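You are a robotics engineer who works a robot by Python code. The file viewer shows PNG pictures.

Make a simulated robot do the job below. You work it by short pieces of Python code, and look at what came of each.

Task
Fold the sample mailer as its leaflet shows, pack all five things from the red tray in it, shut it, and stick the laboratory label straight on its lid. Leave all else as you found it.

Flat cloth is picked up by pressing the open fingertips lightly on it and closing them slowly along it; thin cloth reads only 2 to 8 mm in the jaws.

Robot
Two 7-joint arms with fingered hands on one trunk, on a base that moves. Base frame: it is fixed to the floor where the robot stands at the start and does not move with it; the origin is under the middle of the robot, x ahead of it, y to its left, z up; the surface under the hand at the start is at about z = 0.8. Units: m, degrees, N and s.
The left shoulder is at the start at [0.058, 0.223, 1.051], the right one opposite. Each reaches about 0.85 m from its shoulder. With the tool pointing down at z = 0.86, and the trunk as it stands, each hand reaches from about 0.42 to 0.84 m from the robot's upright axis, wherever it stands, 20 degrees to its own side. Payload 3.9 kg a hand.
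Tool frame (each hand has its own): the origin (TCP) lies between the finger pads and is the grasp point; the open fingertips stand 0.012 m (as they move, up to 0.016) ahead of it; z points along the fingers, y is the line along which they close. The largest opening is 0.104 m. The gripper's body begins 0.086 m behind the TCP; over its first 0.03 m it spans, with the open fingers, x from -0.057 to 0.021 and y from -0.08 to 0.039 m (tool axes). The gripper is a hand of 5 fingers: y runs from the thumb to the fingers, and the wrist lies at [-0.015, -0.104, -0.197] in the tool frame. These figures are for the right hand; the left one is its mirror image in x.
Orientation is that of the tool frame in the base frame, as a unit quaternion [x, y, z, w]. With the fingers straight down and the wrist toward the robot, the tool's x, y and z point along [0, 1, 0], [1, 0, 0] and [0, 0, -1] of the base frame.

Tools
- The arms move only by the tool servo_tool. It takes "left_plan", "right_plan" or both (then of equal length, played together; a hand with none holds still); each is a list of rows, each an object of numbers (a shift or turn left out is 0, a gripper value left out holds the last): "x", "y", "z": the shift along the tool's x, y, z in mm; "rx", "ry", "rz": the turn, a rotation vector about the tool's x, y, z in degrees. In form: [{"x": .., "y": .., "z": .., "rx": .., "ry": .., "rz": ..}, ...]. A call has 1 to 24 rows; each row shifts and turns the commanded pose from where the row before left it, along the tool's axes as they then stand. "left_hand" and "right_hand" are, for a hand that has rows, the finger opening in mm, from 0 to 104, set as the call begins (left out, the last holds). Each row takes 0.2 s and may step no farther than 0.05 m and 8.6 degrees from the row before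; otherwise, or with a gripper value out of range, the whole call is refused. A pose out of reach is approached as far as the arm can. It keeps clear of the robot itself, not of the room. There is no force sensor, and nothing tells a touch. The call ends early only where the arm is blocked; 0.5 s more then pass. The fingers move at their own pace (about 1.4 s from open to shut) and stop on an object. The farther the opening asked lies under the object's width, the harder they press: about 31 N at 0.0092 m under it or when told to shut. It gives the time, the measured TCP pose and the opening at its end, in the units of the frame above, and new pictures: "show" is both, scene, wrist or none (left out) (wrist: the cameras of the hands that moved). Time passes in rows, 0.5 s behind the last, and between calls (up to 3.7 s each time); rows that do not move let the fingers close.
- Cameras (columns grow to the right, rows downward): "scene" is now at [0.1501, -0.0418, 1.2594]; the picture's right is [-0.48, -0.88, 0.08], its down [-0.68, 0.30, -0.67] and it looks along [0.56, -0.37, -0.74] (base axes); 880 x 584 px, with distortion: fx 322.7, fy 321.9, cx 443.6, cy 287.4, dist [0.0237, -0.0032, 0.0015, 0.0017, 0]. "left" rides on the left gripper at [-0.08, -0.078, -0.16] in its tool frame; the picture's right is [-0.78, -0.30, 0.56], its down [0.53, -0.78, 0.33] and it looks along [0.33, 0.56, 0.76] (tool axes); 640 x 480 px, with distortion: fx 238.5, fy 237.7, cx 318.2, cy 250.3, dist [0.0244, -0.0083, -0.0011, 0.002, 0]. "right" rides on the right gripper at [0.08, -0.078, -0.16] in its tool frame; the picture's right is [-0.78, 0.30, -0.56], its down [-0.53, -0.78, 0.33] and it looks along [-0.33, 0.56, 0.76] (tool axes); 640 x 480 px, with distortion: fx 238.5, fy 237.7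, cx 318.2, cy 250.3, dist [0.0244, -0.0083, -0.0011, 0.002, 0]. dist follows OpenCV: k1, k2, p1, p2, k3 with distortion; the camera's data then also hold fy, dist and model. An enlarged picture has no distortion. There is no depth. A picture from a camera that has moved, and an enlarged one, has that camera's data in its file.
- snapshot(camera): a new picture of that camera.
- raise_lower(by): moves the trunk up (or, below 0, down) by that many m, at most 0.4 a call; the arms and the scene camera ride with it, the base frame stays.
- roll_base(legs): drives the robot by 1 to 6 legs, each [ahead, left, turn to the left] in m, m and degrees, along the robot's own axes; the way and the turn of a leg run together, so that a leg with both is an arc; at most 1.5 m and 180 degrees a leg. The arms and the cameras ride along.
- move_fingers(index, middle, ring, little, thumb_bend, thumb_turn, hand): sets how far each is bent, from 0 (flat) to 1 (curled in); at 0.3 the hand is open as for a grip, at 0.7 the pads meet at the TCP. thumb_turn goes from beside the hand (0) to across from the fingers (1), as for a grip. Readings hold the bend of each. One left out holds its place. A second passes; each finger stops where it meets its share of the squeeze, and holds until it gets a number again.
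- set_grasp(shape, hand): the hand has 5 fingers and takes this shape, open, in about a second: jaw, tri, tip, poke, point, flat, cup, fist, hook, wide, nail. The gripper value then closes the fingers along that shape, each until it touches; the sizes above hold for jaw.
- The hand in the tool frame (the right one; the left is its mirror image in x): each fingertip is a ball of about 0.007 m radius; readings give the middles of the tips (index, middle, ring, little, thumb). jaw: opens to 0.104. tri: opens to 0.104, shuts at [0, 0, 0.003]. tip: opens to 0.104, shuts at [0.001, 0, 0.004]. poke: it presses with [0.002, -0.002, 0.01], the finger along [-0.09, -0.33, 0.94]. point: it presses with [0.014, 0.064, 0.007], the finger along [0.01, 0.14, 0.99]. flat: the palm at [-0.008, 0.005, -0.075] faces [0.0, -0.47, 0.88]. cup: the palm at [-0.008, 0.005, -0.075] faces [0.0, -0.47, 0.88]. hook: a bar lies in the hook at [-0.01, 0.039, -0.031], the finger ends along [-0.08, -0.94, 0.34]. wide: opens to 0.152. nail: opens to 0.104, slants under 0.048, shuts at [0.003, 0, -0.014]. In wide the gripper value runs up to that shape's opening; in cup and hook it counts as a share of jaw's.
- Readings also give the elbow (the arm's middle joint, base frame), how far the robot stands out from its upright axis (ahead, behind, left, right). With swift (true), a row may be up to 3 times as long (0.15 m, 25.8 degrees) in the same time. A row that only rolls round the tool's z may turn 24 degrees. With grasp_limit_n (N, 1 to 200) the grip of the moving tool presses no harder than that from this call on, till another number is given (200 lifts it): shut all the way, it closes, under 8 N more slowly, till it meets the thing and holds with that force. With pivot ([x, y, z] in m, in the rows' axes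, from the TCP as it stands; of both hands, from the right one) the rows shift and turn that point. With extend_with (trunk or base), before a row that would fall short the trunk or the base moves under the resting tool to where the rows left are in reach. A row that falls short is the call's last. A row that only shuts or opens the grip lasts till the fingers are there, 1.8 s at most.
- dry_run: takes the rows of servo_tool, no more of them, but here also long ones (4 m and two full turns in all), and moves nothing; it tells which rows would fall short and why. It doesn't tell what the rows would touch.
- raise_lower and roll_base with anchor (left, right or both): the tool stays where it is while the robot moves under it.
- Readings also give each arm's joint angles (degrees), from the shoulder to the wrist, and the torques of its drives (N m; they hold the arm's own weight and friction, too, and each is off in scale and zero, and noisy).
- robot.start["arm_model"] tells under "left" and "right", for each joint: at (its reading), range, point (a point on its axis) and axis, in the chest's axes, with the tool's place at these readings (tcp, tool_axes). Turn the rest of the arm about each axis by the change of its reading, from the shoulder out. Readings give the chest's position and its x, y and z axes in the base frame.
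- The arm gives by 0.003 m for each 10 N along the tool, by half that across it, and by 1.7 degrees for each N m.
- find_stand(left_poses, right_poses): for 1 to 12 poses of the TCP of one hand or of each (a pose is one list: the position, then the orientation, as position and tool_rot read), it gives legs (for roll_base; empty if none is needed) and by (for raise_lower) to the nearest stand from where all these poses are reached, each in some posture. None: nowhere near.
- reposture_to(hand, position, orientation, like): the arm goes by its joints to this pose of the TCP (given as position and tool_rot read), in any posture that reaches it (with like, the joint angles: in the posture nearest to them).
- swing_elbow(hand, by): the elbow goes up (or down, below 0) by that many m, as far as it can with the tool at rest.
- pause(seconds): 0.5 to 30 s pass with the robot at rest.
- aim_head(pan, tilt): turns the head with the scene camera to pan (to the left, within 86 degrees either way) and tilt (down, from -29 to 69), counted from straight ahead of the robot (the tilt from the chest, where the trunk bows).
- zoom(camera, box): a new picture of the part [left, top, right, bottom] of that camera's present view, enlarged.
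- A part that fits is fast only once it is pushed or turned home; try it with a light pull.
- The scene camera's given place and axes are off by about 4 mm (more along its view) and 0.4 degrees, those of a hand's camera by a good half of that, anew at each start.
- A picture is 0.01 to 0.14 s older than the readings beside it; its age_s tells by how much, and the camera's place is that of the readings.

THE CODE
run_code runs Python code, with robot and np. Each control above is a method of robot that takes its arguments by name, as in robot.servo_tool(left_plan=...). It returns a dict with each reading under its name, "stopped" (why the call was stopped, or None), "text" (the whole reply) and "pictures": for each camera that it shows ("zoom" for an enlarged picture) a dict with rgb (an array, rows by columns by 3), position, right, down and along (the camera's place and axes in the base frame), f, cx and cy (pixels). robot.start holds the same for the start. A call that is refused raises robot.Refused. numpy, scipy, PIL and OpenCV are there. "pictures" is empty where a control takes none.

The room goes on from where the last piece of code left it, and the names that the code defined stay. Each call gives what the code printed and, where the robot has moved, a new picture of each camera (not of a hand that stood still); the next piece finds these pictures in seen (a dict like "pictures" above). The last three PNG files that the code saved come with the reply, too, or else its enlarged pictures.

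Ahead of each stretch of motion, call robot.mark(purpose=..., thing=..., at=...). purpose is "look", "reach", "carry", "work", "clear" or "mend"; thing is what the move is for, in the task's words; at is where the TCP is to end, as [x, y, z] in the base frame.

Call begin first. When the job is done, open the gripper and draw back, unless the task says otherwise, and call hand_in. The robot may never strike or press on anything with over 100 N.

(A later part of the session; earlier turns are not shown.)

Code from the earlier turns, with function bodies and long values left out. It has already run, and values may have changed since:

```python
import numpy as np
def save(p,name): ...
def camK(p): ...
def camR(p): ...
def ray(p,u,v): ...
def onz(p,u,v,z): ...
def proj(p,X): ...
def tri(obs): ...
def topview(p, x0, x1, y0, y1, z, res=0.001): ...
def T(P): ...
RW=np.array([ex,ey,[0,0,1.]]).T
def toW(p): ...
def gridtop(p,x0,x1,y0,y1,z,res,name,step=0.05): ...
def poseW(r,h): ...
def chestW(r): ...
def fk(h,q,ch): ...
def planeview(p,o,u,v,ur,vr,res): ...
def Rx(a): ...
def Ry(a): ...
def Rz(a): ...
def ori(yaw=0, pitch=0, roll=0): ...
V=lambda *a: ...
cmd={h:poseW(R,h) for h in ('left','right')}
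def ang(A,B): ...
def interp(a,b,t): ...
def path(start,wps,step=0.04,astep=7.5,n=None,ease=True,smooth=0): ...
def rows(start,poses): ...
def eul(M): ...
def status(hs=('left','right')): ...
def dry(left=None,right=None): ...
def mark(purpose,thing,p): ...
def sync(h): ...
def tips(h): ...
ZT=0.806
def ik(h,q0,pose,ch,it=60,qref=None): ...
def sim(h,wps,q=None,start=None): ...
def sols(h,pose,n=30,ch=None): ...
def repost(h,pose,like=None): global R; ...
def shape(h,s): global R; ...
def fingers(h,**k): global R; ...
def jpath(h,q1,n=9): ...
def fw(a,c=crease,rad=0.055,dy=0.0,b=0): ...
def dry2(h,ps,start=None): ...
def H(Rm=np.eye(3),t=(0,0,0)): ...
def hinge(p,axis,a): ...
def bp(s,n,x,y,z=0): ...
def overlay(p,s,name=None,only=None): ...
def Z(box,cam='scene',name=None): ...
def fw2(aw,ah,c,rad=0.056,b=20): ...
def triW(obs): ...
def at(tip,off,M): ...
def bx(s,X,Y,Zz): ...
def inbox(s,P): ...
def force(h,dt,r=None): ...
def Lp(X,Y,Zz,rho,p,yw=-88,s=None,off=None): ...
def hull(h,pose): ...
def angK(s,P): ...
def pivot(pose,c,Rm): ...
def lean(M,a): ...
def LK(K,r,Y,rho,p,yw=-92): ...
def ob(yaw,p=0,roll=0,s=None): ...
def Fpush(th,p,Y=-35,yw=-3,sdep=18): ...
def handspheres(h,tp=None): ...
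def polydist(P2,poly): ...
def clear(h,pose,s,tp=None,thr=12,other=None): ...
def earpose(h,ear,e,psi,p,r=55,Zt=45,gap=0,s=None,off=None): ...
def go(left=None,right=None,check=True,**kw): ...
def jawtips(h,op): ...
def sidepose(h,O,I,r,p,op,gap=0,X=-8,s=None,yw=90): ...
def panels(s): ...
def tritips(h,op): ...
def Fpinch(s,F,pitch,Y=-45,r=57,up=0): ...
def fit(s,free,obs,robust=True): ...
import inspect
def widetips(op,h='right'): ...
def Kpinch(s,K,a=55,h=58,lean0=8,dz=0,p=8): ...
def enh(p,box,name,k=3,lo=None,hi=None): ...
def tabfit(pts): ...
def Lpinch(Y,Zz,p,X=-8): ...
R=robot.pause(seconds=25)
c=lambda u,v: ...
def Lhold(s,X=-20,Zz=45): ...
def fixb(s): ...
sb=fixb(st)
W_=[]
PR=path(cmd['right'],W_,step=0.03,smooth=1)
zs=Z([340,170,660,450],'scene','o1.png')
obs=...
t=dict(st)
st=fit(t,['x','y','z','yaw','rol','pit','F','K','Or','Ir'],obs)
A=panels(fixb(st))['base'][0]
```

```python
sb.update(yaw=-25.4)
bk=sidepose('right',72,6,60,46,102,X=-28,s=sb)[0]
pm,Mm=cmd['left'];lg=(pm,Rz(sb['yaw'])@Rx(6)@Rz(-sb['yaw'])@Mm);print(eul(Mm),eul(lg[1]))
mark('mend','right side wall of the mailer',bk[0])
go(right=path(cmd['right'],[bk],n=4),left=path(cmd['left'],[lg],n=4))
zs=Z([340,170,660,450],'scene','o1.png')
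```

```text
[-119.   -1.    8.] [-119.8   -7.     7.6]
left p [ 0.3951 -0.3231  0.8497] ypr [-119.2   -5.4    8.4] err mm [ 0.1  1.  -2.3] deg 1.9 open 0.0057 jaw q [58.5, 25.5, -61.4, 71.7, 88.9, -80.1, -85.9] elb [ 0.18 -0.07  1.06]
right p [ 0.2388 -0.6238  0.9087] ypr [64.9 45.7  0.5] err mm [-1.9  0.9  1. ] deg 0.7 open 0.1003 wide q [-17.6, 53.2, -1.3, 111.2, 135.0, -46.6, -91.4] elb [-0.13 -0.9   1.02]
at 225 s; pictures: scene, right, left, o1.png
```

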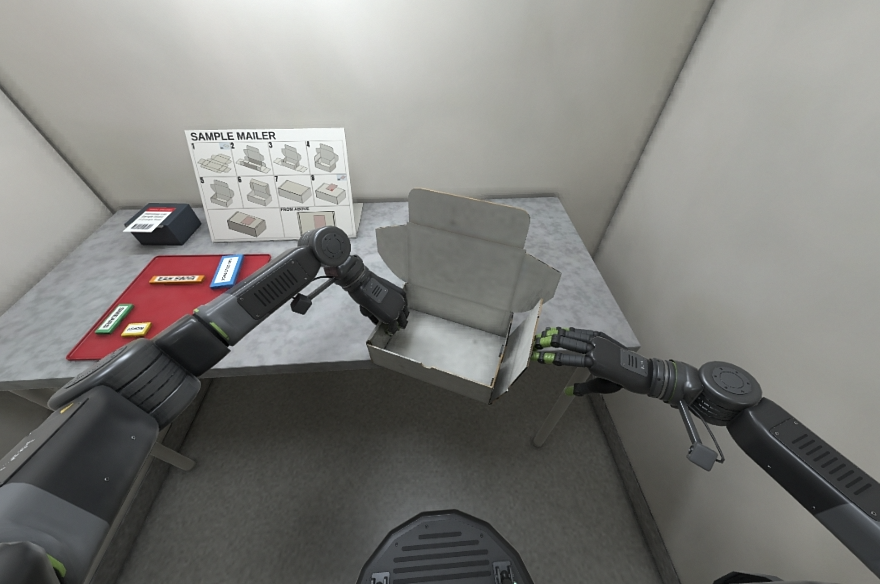

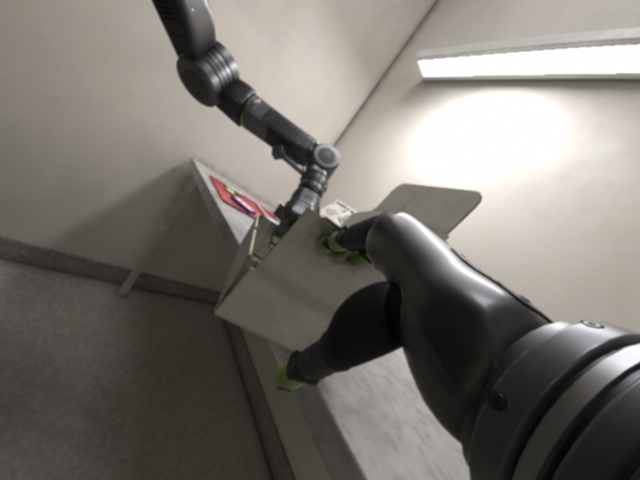

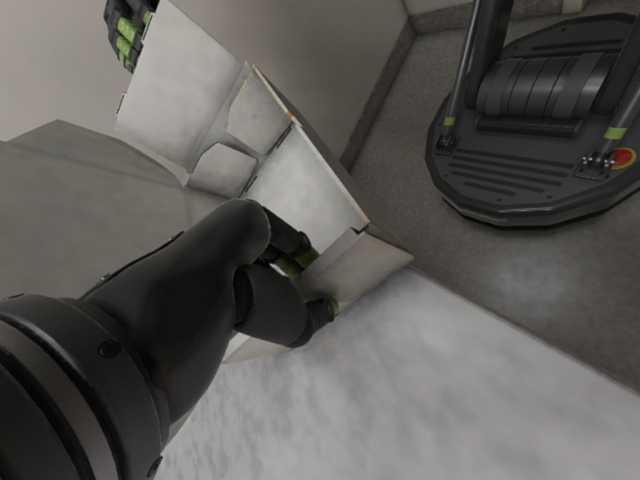

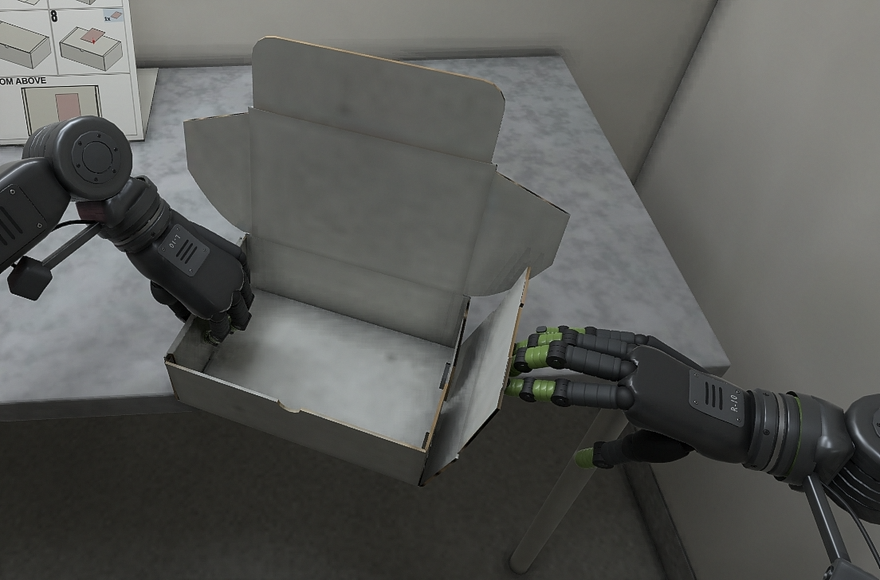

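```python
obs=[(zs,'F',-162.5,125,167,362),(zs,'F',-162.5,-125,423,451),(zs,'F',-82.5,125,180,402),(zs,'F',-82.5,-125,420,485),
(zs,'L',322.5,117.5,249,108),(zs,'L',322.5,-117.5,497,165),(zs,'fr',292.7,-188.7,570,214),(zs,'fl',292.7,188.7,183,121),(zs,'Ir',-75.7,-294.7,500,408),(zs,'Ir',75.7,-294.7,531,267),(zs,'Or',-82.7,-209.2,458,459)]
t=dict(st);t.update(rol=0,pit=0,z=0.8055,Or=70,Ir=3)
st=fit(t,['x','y','yaw','F','K','Or','Ir'],obs);sb=fixb(st)
W_=[]
for O,I,r,p in [(74,5,56,46),(88,16,52,42),(90,50,49,32),(90,90,46,20),(90,115,50,9),(90,140,58,2)]:
    ps,u=sidepose('right',O,I,r,p,48,X=-22,s=sb);W_.append(ps);u['eFr']=u['eKr']=90
    print((O,I),inbox(sb,ps[0]+jawtips('right',48)@ps[1].T)[[0,4]].tolist(),clear('right',ps,u,jawtips('right',48),thr=6,other=poseW(R,'left')))
mark('work','right inner wall of the mailer',W_[-1][0])
PR=path(cmd['right'],W_,step=0.02,astep=6,smooth=1);print(len(PR))
go(right=PR,rh=48,grasp_limit_n=20)
print(inbox(sb,tips('right')))
zs=Z([340,170,660,450],'scene','o1.png')
zl=Z([170,50,370,230],'left','o2.png')
```

```text
{'x': 0.3638, 'y': -0.4472, 'z': 0.8055, 'yaw': -24.5, 'pit': 0, 'F': 86.9, 'K': 84.2, 'L': 0, 'Ol': 89.1, 'Or': 72.2, 'rol': 0, 'eKl': 89.9, 'fl': 0, 'eFr': 88.0, 'eKr': 82.0, 'eFl': 94.8, 'Il': 180, 'dl': -10, 'Ir': 6.0} res [[-1, 0], [3, 0], [2, 0], [-2, 1], [-1, 0], [-2, 1], [0, -1], [1, -1], [0, 0], [0, 0], [0, 0]]
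(74, 5) [[-30.5, -170.6, 137.9], [-24.5, -214.4, 94.0]] Ir:mid 0
(88, 16) [[-30.5, -125.4, 140.2], [-24.5, -172.1, 99.5]] Ir:mid 0
(90, 50) [[-30.5, -92.8, 125.1], [-24.5, -145.9, 93.1]] Ir:mid 0
(90, 90) [[-30.5, -77.2, 94.3], [-24.5, -135.8, 74.1]] eFr:th 3, Or:th 0, Sr:th 2, Ir:mid 0
(90, 115) [[-30.5, -73.5, 71.4], [-24.5, -134.9, 62.7]] eFr:th 2, Or:th -1, Sr:th -0, Ir:mid 0
(90, 140) [[-30.5, -78.0, 44.7], [-24.5, -140.0, 43.5]] eFr:th 3, Or:th 0, Sr:th 0, Ir:mid 0
12
right p [ 0.2939 -0.5304  0.8527] ypr [65.6  1.8  0.3] err mm [-2.5  0.5 -0.4] deg 0.4 open 0.0488 wide q [38.7, 47.5, -55.0, 112.5, 66.6, -57.3, -15.0] elb [ 0.07 -0.87  1.03]
[[ -33.1  -78.1   43.6]
 [ -14.4  -75.3   43.8]
 [   0.8  -78.5   48.1]
 [  15.   -76.6   60.4]
 [ -27.3 -141.2   42.3]]
at 228 s; pictures: scene, right, o1.png, o2.png
```

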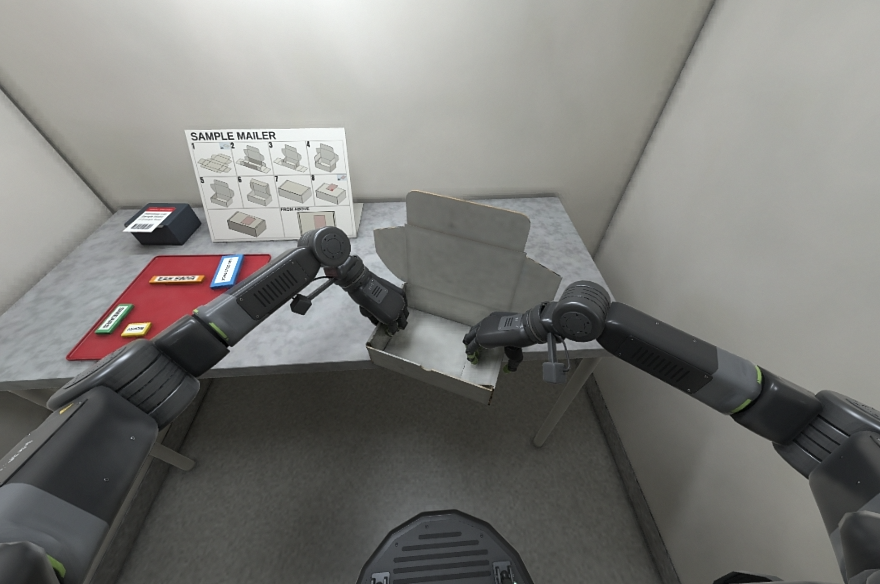

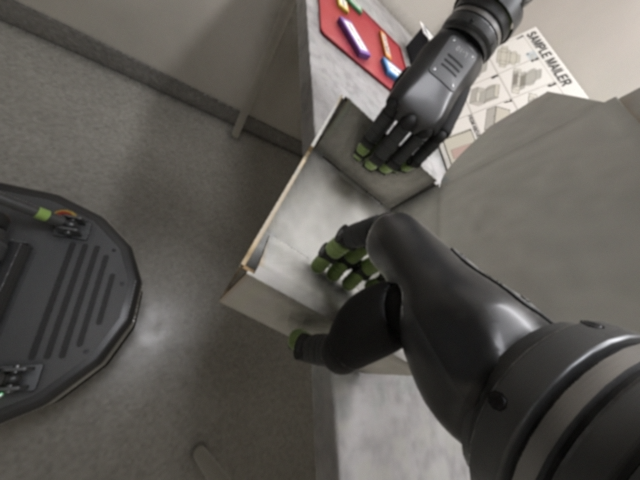

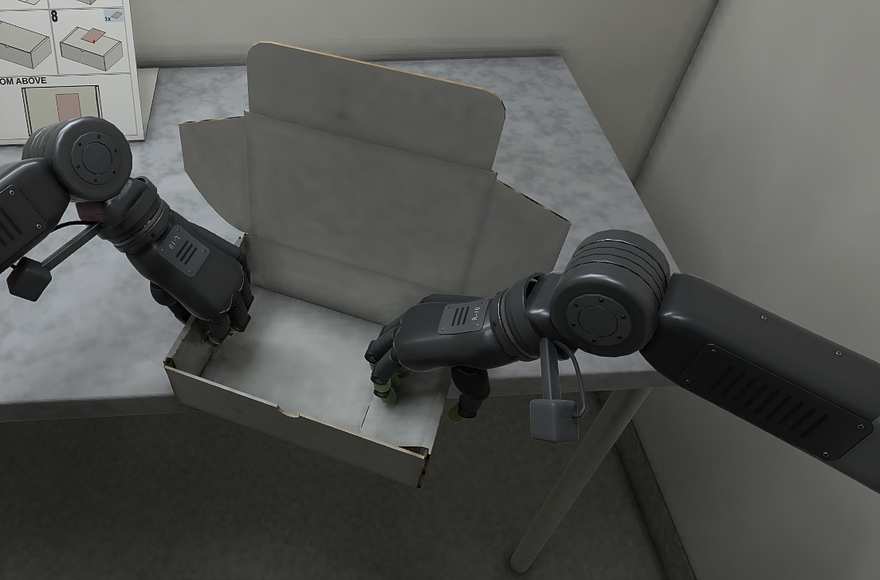

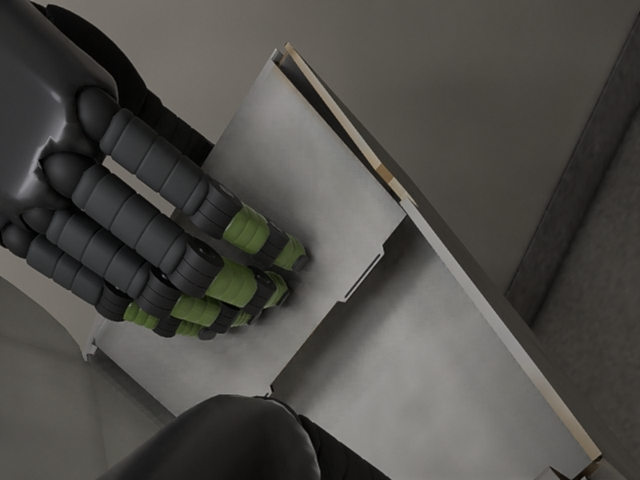

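```python
a1,u=sidepose('right',90,160,62,13,27,X=-14,s=sb)
a2=(bx(sb,-10,-124,21),Rz(sb['yaw'])@ori(90,19))
print(inbox(sb,a1[0]+jawtips('right',27)@a1[1].T)[[0,4]].tolist())
mark('work','right inner wall of the mailer',a2[0])
go(right=path(cmd['right'],[a1],n=3,ease=False),rh=28,quiet=True)
go(right=[a2]*4,rh=0,grasp_limit_n=60)
print(inbox(sb,tips('right')),R['right_fingertips'])
zs=Z([340,170,660,450],'scene','o1.png')
zl=Z([225,130,305,205],'left','o2.png')
zr=Z([200,210,330,310],'right','o3.png')
```

```text
[[-22.5, -92.5, 27.3], [-16.5, -132.7, 19.1]]
right p [ 0.2997 -0.5482  0.8302] ypr [65.9 18.9  0.3] err mm [-3.6  2.7  3.2] deg 0.5 open 0.0255 wide q [26.3, 53.2, -49.7, 106.6, 88.1, -35.5, -43.3] elb [ 0.02 -0.89  1.03]
[[ -19.9 -104.6   27.3]
 [  -3.9 -102.    27.6]
 [  12.7 -103.2   31.7]
 [  28.1 -105.6   41.8]
 [ -15.5 -136.    18.9]] [[0.0054, 0.0185, 0.0031], [-0.0106, 0.021, 0.0035], [-0.0272, 0.0211, -0.0008], [-0.0425, 0.022, -0.0113], [0.0012, -0.0139, 0.0008]]
at 230 s; pictures: scene, right, o1.png, o2.png, o3.png
```

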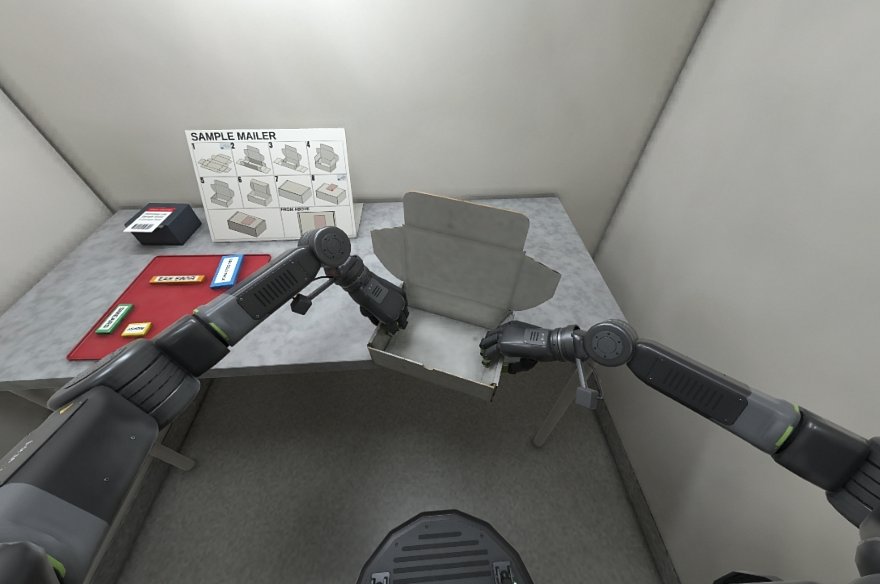

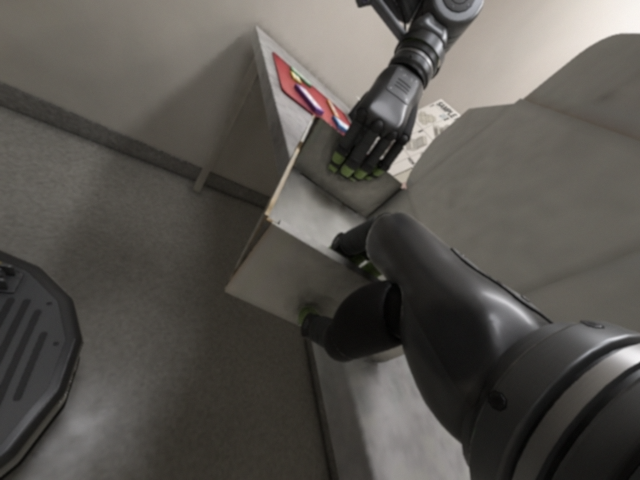

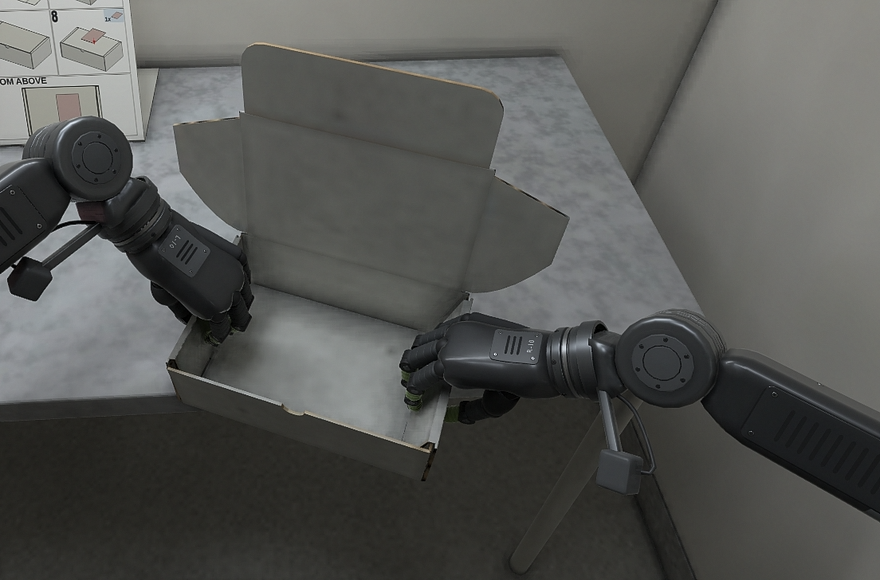

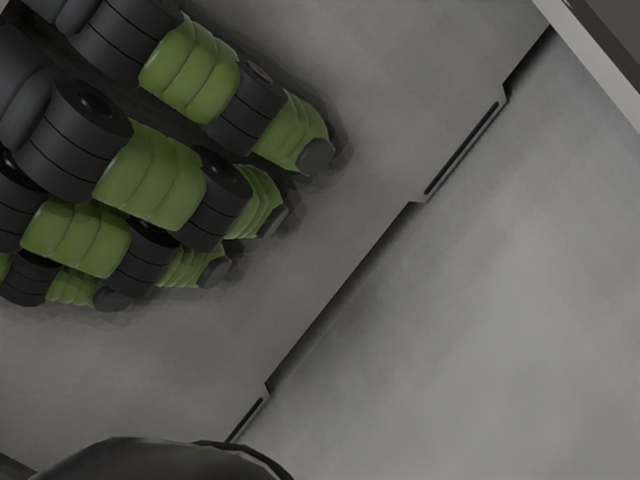

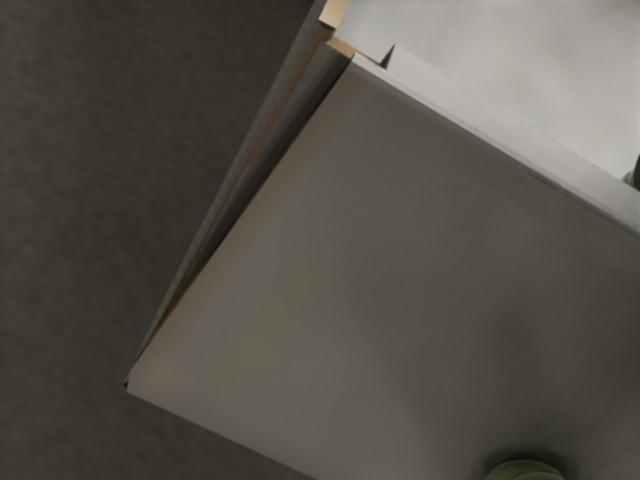

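```python
p,M=cmd['right'];off=V(0,-0.0139,0.001);c0=p+M@off
e=at(c0,off,Rz(sb['yaw'])@ori(90,28))
mark('work','right inner wall tabs',e[0])
go(right=path(cmd['right'],[e],n=4)+[e])
print(inbox(sb,tips('right')),R['right_fingertips'])
zl=Z([215,130,295,205],'left','o2.png')
zr=Z([240,170,320,230],'right','o3.png')
```

```text
right p [ 0.2993 -0.5497  0.829 ] ypr [67.2 26.6  0.1] err mm [-3.5  2.1  0.1] deg 2.2 open 0.02 wide q [19.7, 52.4, -43.7, 103.6, 103.9, -33.8, -62.5] elb [-0.   -0.89  1.02]
[[ -19.7 -109.1   26.2]
 [  -3.2 -106.6   29. ]
 [  13.  -107.    31.1]
 [  28.  -108.7   42.9]
 [ -14.8 -134.9   17. ]] [[0.0052, 0.0154, 0.0042], [-0.0114, 0.0185, 0.0025], [-0.0276, 0.0186, 0.0002], [-0.0425, 0.022, -0.0113], [0.001, -0.0119, 0.0008]]
at 232 s; pictures: scene, right, o2.png, o3.png
```

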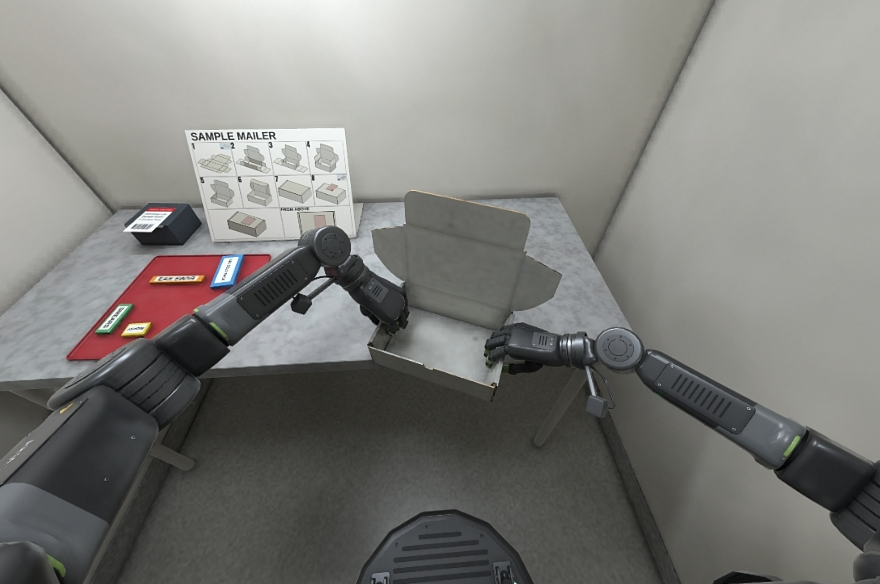

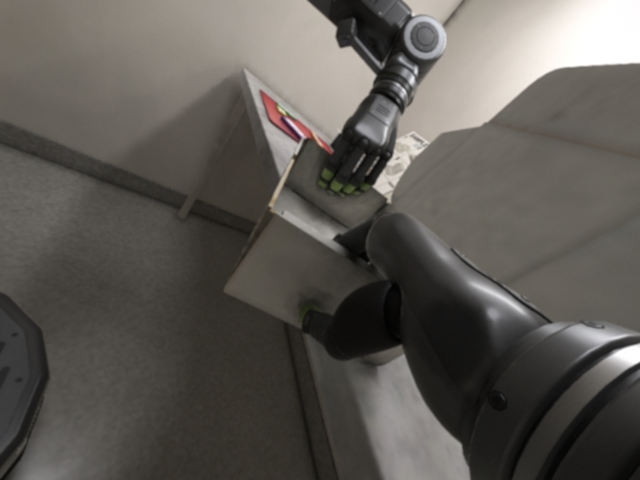

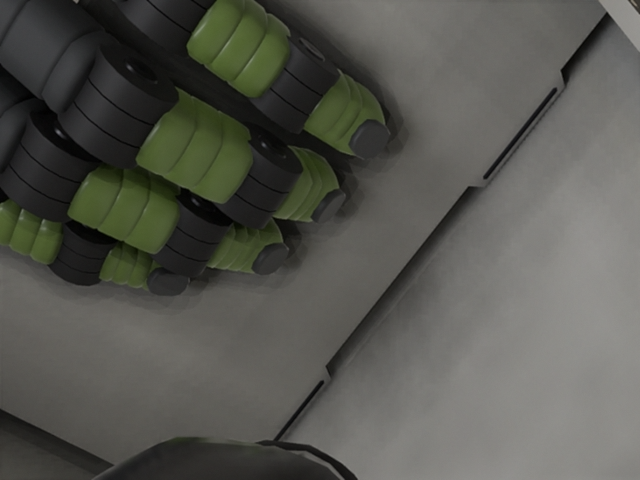

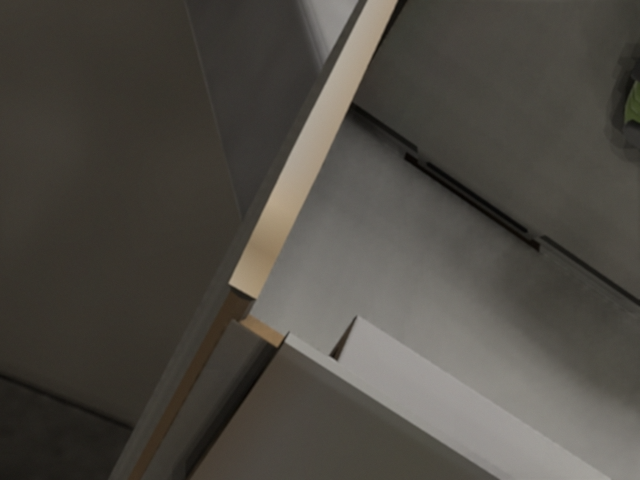

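```python
a3=(bx(sb,-10,-121,21),Rz(sb['yaw'])@ori(90,-3));a4=(bx(sb,-10,-126,22),Rz(sb['yaw'])@ori(90,-1))
sim('right',[a3])
mark('mend','right inner wall tabs',a4[0])
go(right=path(cmd['right'],[a3],n=5),rh=27,quiet=True)
go(right=[a4]*5,rh=0)
print(inbox(sb,tips('right')),R['right_fingertips'])
zl=Z([215,130,295,205],'left','o2.png')
zr=Z([220,150,380,270],'right','o3.png')
```

```text
[ 0.305 -0.548  0.827] [65.5 -3.   0. ] q [ 42  47 -60 107  67 -58 -17] err 0 0 elb [ 0.08 -0.87  1.04] wr [ 0.28 -0.64  1.03]
right p [ 0.3013 -0.5527  0.8272] ypr [66.  -1.2  0.3] err mm [-1.2  0.1 -0.8] deg 0.6 open 0.0218 wide q [40.6, 48.8, -59.4, 108.1, 68.4, -55.3, -18.7] elb [ 0.07 -0.87  1.04]
[[ -17.7 -108.3   17.6]
 [  -0.4 -105.6   18.2]
 [  14.9 -104.9   20.7]
 [  30.8 -106.    32. ]
 [ -10.7 -133.    20.2]] [[0.0064, 0.0183, 0.0032], [-0.0109, 0.0208, 0.0025], [-0.0262, 0.0213, -0.0001], [-0.042, 0.0198, -0.0114], [-0.0003, -0.0065, 0.0011]]
at 235 s; pictures: scene, right, left, o2.png, o3.png
```

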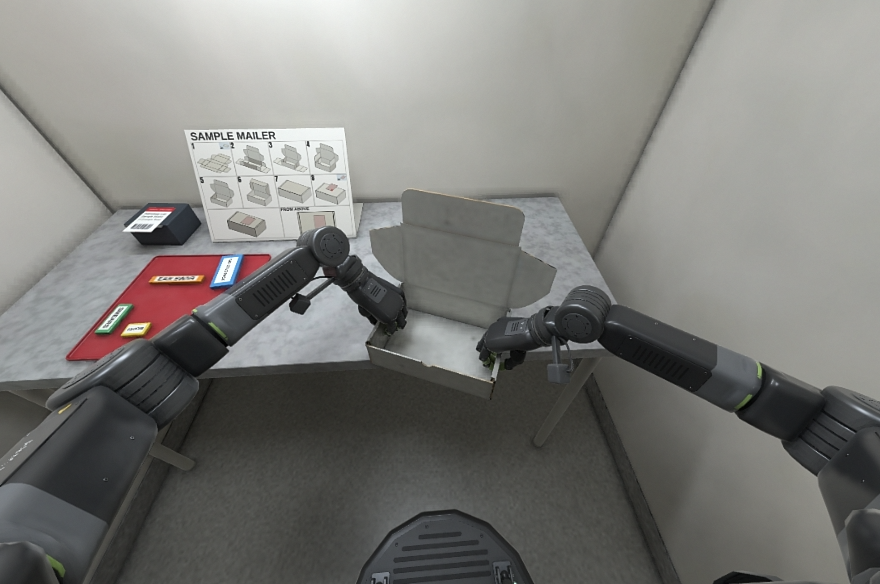

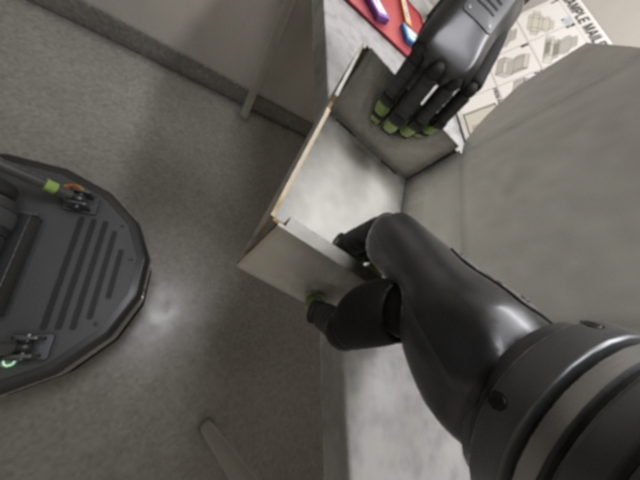

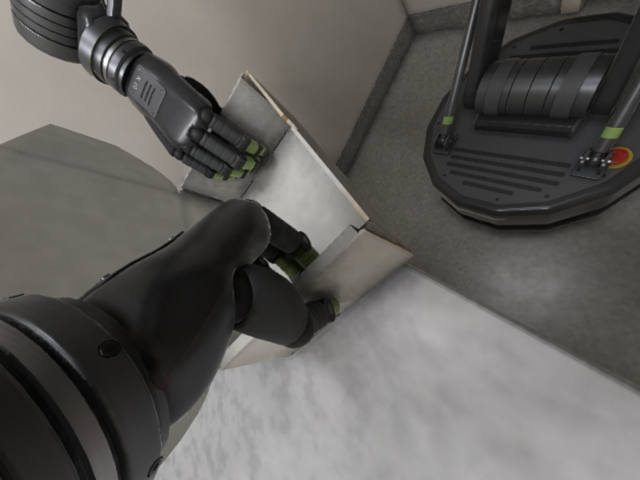

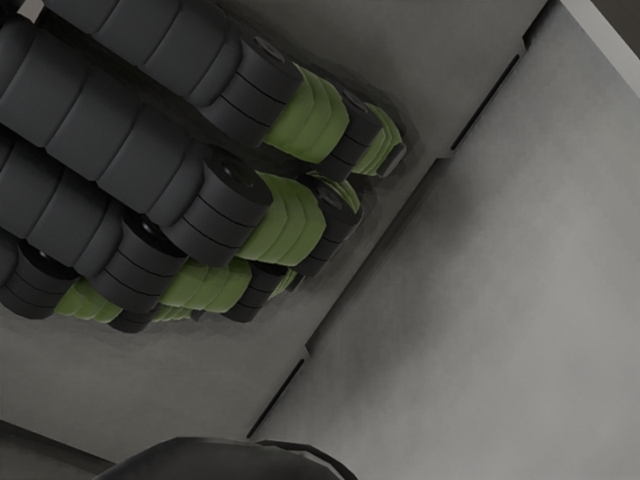

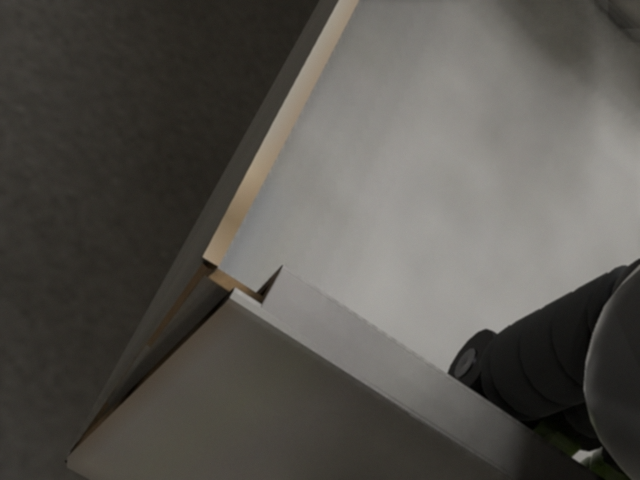

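```python
R=robot.pause(seconds=0.5);print(R['right_fingertips'],R['right_bend'],R['right_opening'])
zl=Z([255,125,305,165],'left');enh(zl,[0,0,640,480],'o1.png',1)
zr=Z([330,110,400,180],'right');enh(zr,[0,0,640,480],'o2.png',1)
zs=Z([470,355,520,405],'scene');enh(zs,[100,0,780,580],'o3.png',1)
```

```text
[[0.0059, 0.0154, 0.003], [-0.0114, 0.0159, 0.002], [-0.0269, 0.0171, -0.0017], [-0.0419, 0.0173, -0.0116], [0.0021, -0.003, -0.0003]] [0.65, 0.64, 0.63, 0.64, 0.69, 1.0] 0.015
at 236 s; pictures: scene, right, o1.png, o2.png, o3.png
```

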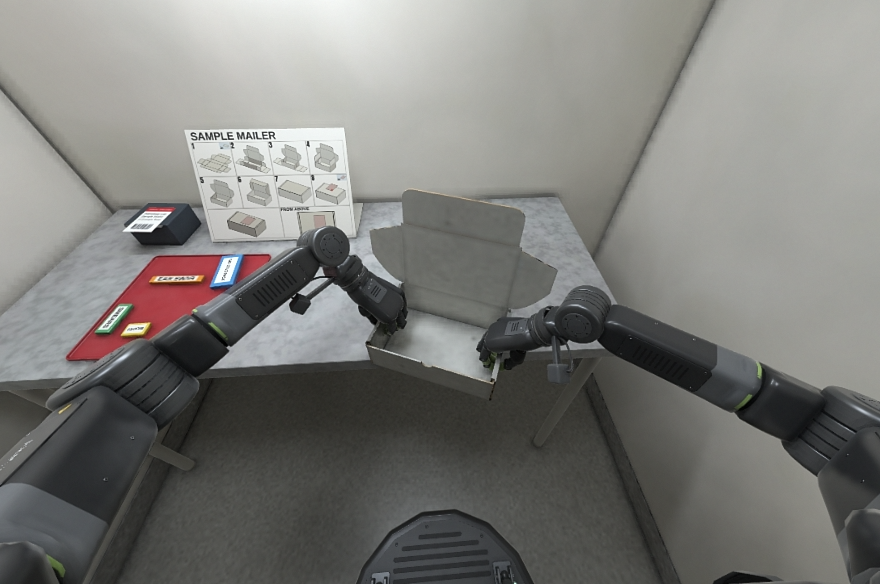

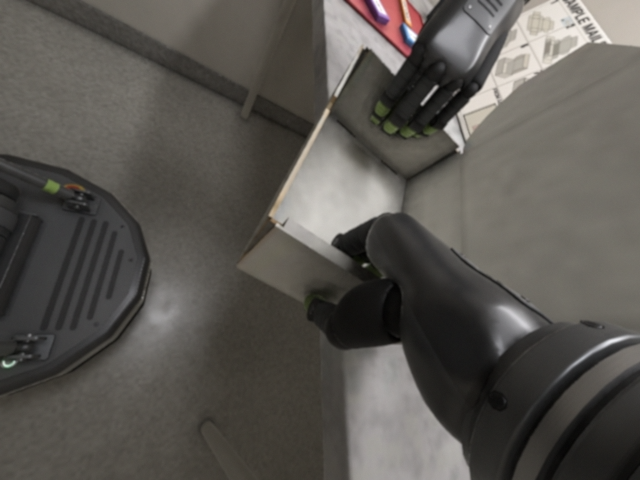

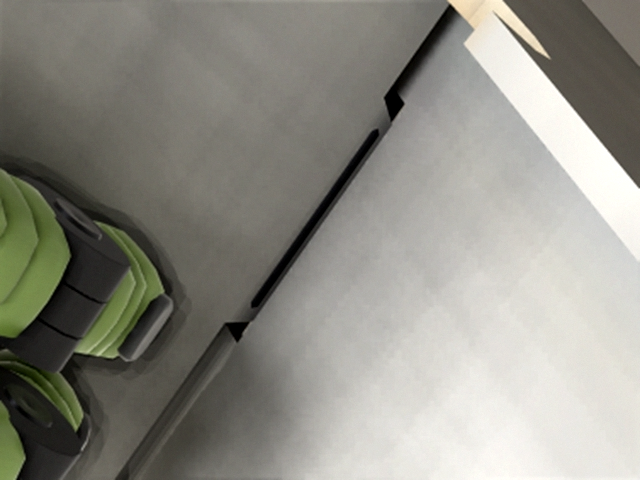

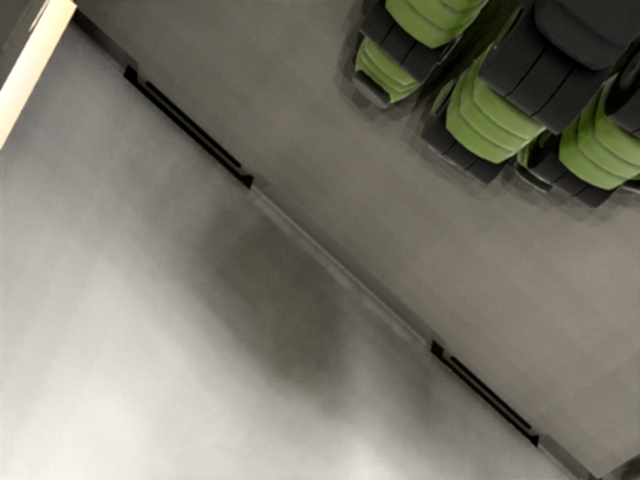

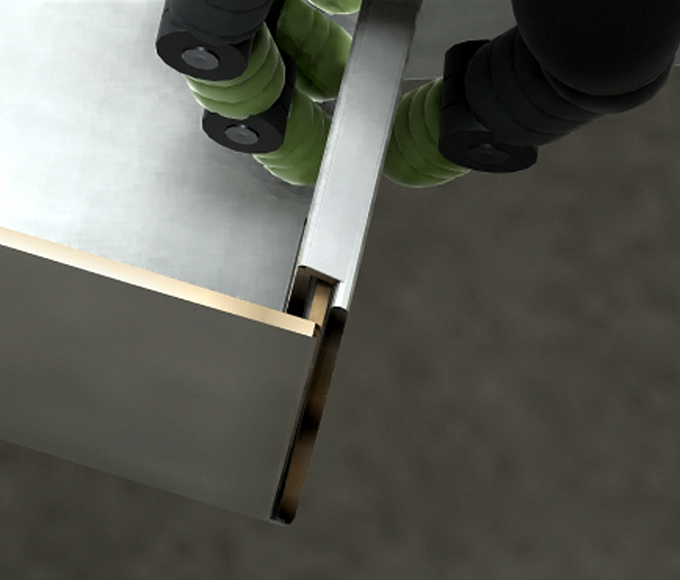

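```python
print(R['stands out'],R['robot x, y, heading'])
pl,pr_=poseW(R,'left')[0],poseW(R,'right')[0]
tl,tr=tips('left'),tips('right');ml=(tl[:2].mean(0)+tl[4])/2;mr=(tr[:2].mean(0)+tr[4])/2
print(np.linalg.norm((ml-mr)[:2]),inbox(sb,ml),inbox(sb,mr))
cen=V(sb['x'],sb['y'],ZT);dy=24.0;tgt=V(0.405,-0.425,ZT)
def carry(ps,f): return (cen+(tgt-cen)*f+Rz(dy*f)@(ps[0]-cen),Rz(dy*f)@ps[1])
fs=np.cumsum([0.5,1,1,1,1,1,0.5])/6
PL=[carry(cmd['left'],f) for f in fs];PR=[carry(cmd['right'],f) for f in fs]
mark('carry','mailer (back onto the table)',PR[-1][0])
go(left=PL,right=PR,grasp_limit_n=16)
zs=Z([300,150,620,410],'scene','o1.png')
```

```text
[0.582, 0.351, 0.429, 0.537] [-0.2257, -0.3638, -18.0]
0.2503121978966242 [[-20.6 127.7  41.8]] [[ -11.3 -122.5   18.4]]
left p [ 0.3844 -0.299   0.8481] ypr [-95.2  -5.5   7.7] err mm [-1.1  5.4 -3.9] deg 1.6 open 0.0061 jaw q [53.7, 33.9, -60.3, 85.1, 81.4, -69.1, -59.0] elb [ 0.14 -0.03  1.05]
right p [ 0.3897 -0.5514  0.828 ] ypr [89.8 -1.3  0.6] err mm [-4.2 -0.5 -0. ] deg 0.7 open 0.0145 wide q [53.1, 33.6, -59.4, 75.4, 89.7, -70.1, -61.7] elb [ 0.15 -0.81  1.05]
at 238 s; pictures: scene, right, left, o1.png
```

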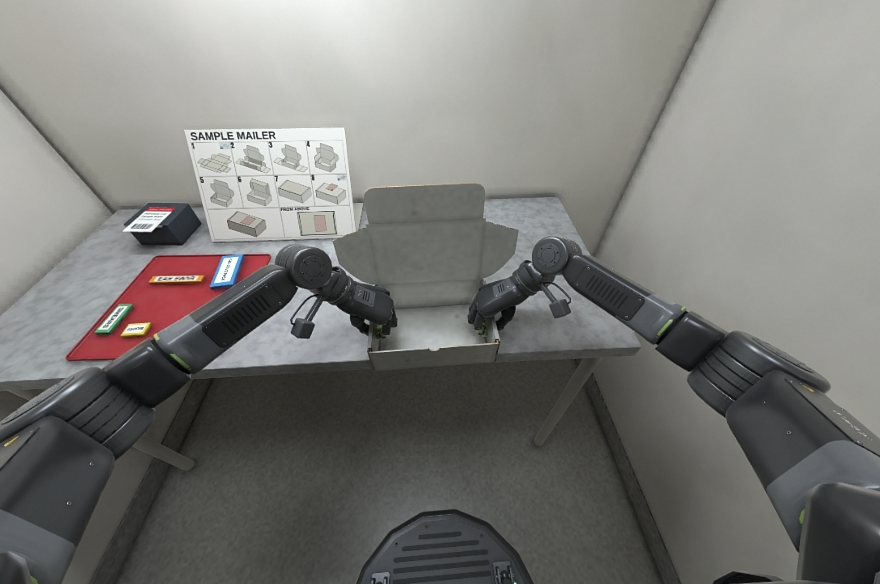

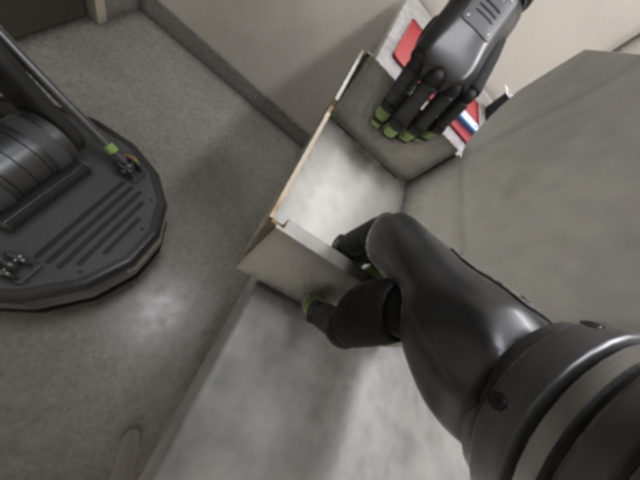

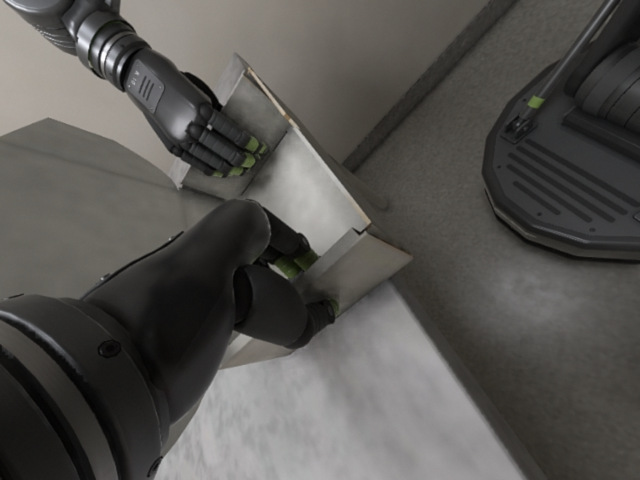

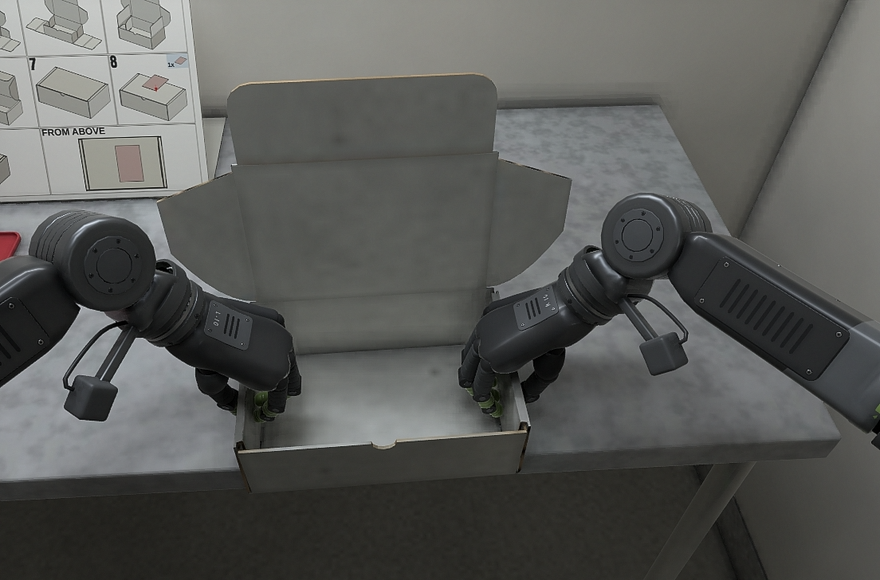

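```python
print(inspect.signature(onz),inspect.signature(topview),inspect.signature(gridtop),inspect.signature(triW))
ps_=seen['scene'];q=toW(ps_)
for n,(u,v,z) in dict(orange=(178,279,0.82),blue=(228,270,0.825),purple=(203,319,0.825),green=(115,318,0.82),yellow=(136,328,0.82),label=(147,220,0.9),lab_front=(140,231,0.9)).items():
    print(n,np.round(onz(q,u,v,z),3))
ztA=Z([60,245,280,365],'scene','o1.png')
zlA=Z([115,190,215,255],'scene','o2.png')
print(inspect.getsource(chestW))
```

```text
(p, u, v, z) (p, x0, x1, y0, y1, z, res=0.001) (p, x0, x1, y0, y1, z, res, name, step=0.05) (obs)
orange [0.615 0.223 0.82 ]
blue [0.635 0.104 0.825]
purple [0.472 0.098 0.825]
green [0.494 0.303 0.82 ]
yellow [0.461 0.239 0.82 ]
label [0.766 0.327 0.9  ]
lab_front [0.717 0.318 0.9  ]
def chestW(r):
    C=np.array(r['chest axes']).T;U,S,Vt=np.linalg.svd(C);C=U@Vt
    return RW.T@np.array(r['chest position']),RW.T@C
at 238 s; pictures: o1.png, o2.png
```

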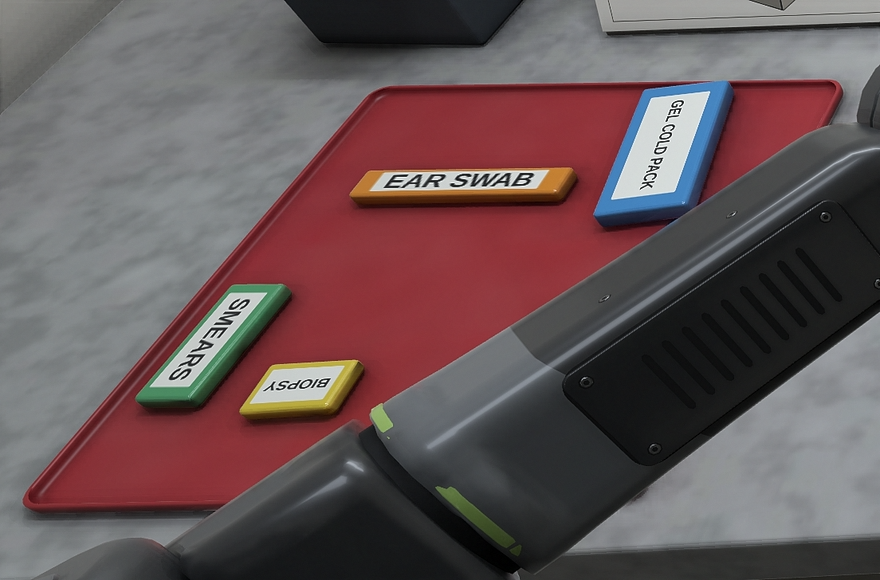

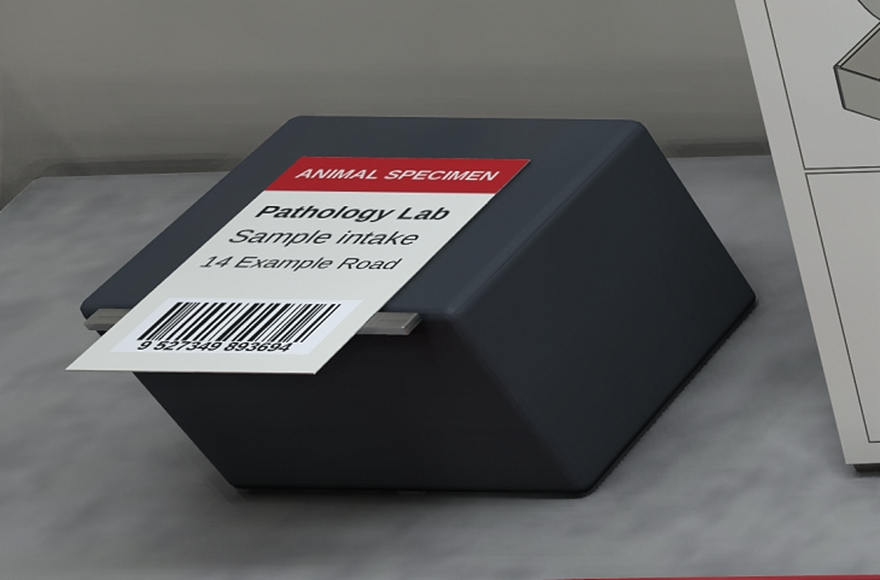

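```python
old={h:poseW(R,h) for h in ('left','right')};b0=R['robot x, y, heading']
mark('carry','mailer (next to the tray)',old['right'][0]+V(0.09,0.235,0))
R=robot.roll_base(legs=[[0.09,0.235,0]]);print(R['stopped'],R['robot x, y, heading'],R['text'][-200:])
b1=R['robot x, y, heading']
def shift(ps):
    d=b1[2]-b0[2];A=RW.T@V(b0[0],b0[1],0);B=RW.T@V(b1[0],b1[1],0)
    return (B+Rz(d)@(ps[0]-A),Rz(d)@ps[1])
for h in ('left','right'): cmd[h]=shift(cmd[h])
status();print(RW.T@V(b1[0],b1[1],0))
zs=Z([300,150,620,410],'scene','o1.png')
```

```text
None [-0.0711, -0.1645, -17.8] s out: [0.557, 0.351, 0.472, 0.469]
chest position: [-0.0893, -0.158, 1.2107]
chest axes: [[0.9518, -0.3062, -0.0192], [0.3062, 0.952, -0.0007], [0.0185, -0.0053, 0.9998]]
head pan, tilt: [-4.0, 46.0]
left p [ 0.4735 -0.0585  0.8478] ypr [-95.   -5.3   7.6] err mm [ 4.2  6.5 -4.2] deg 1.8 open 0.0062 jaw q [53.7, 33.9, -60.3, 85.0, 81.5, -69.2, -59.0] elb [0.23 0.21 1.05]
right p [ 0.4809 -0.311   0.8277] ypr [89.9 -1.2  0.5] err mm [ 2.3  0.4 -0.3] deg 0.6 open 0.0126 wide q [53.1, 33.6, -59.4, 75.4, 89.7, -70.0, -61.6] elb [ 0.24 -0.57  1.05]
[-0.01585239 -0.17850535  0.        ]
at 240 s; pictures: scene, right, left, o1.png
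```

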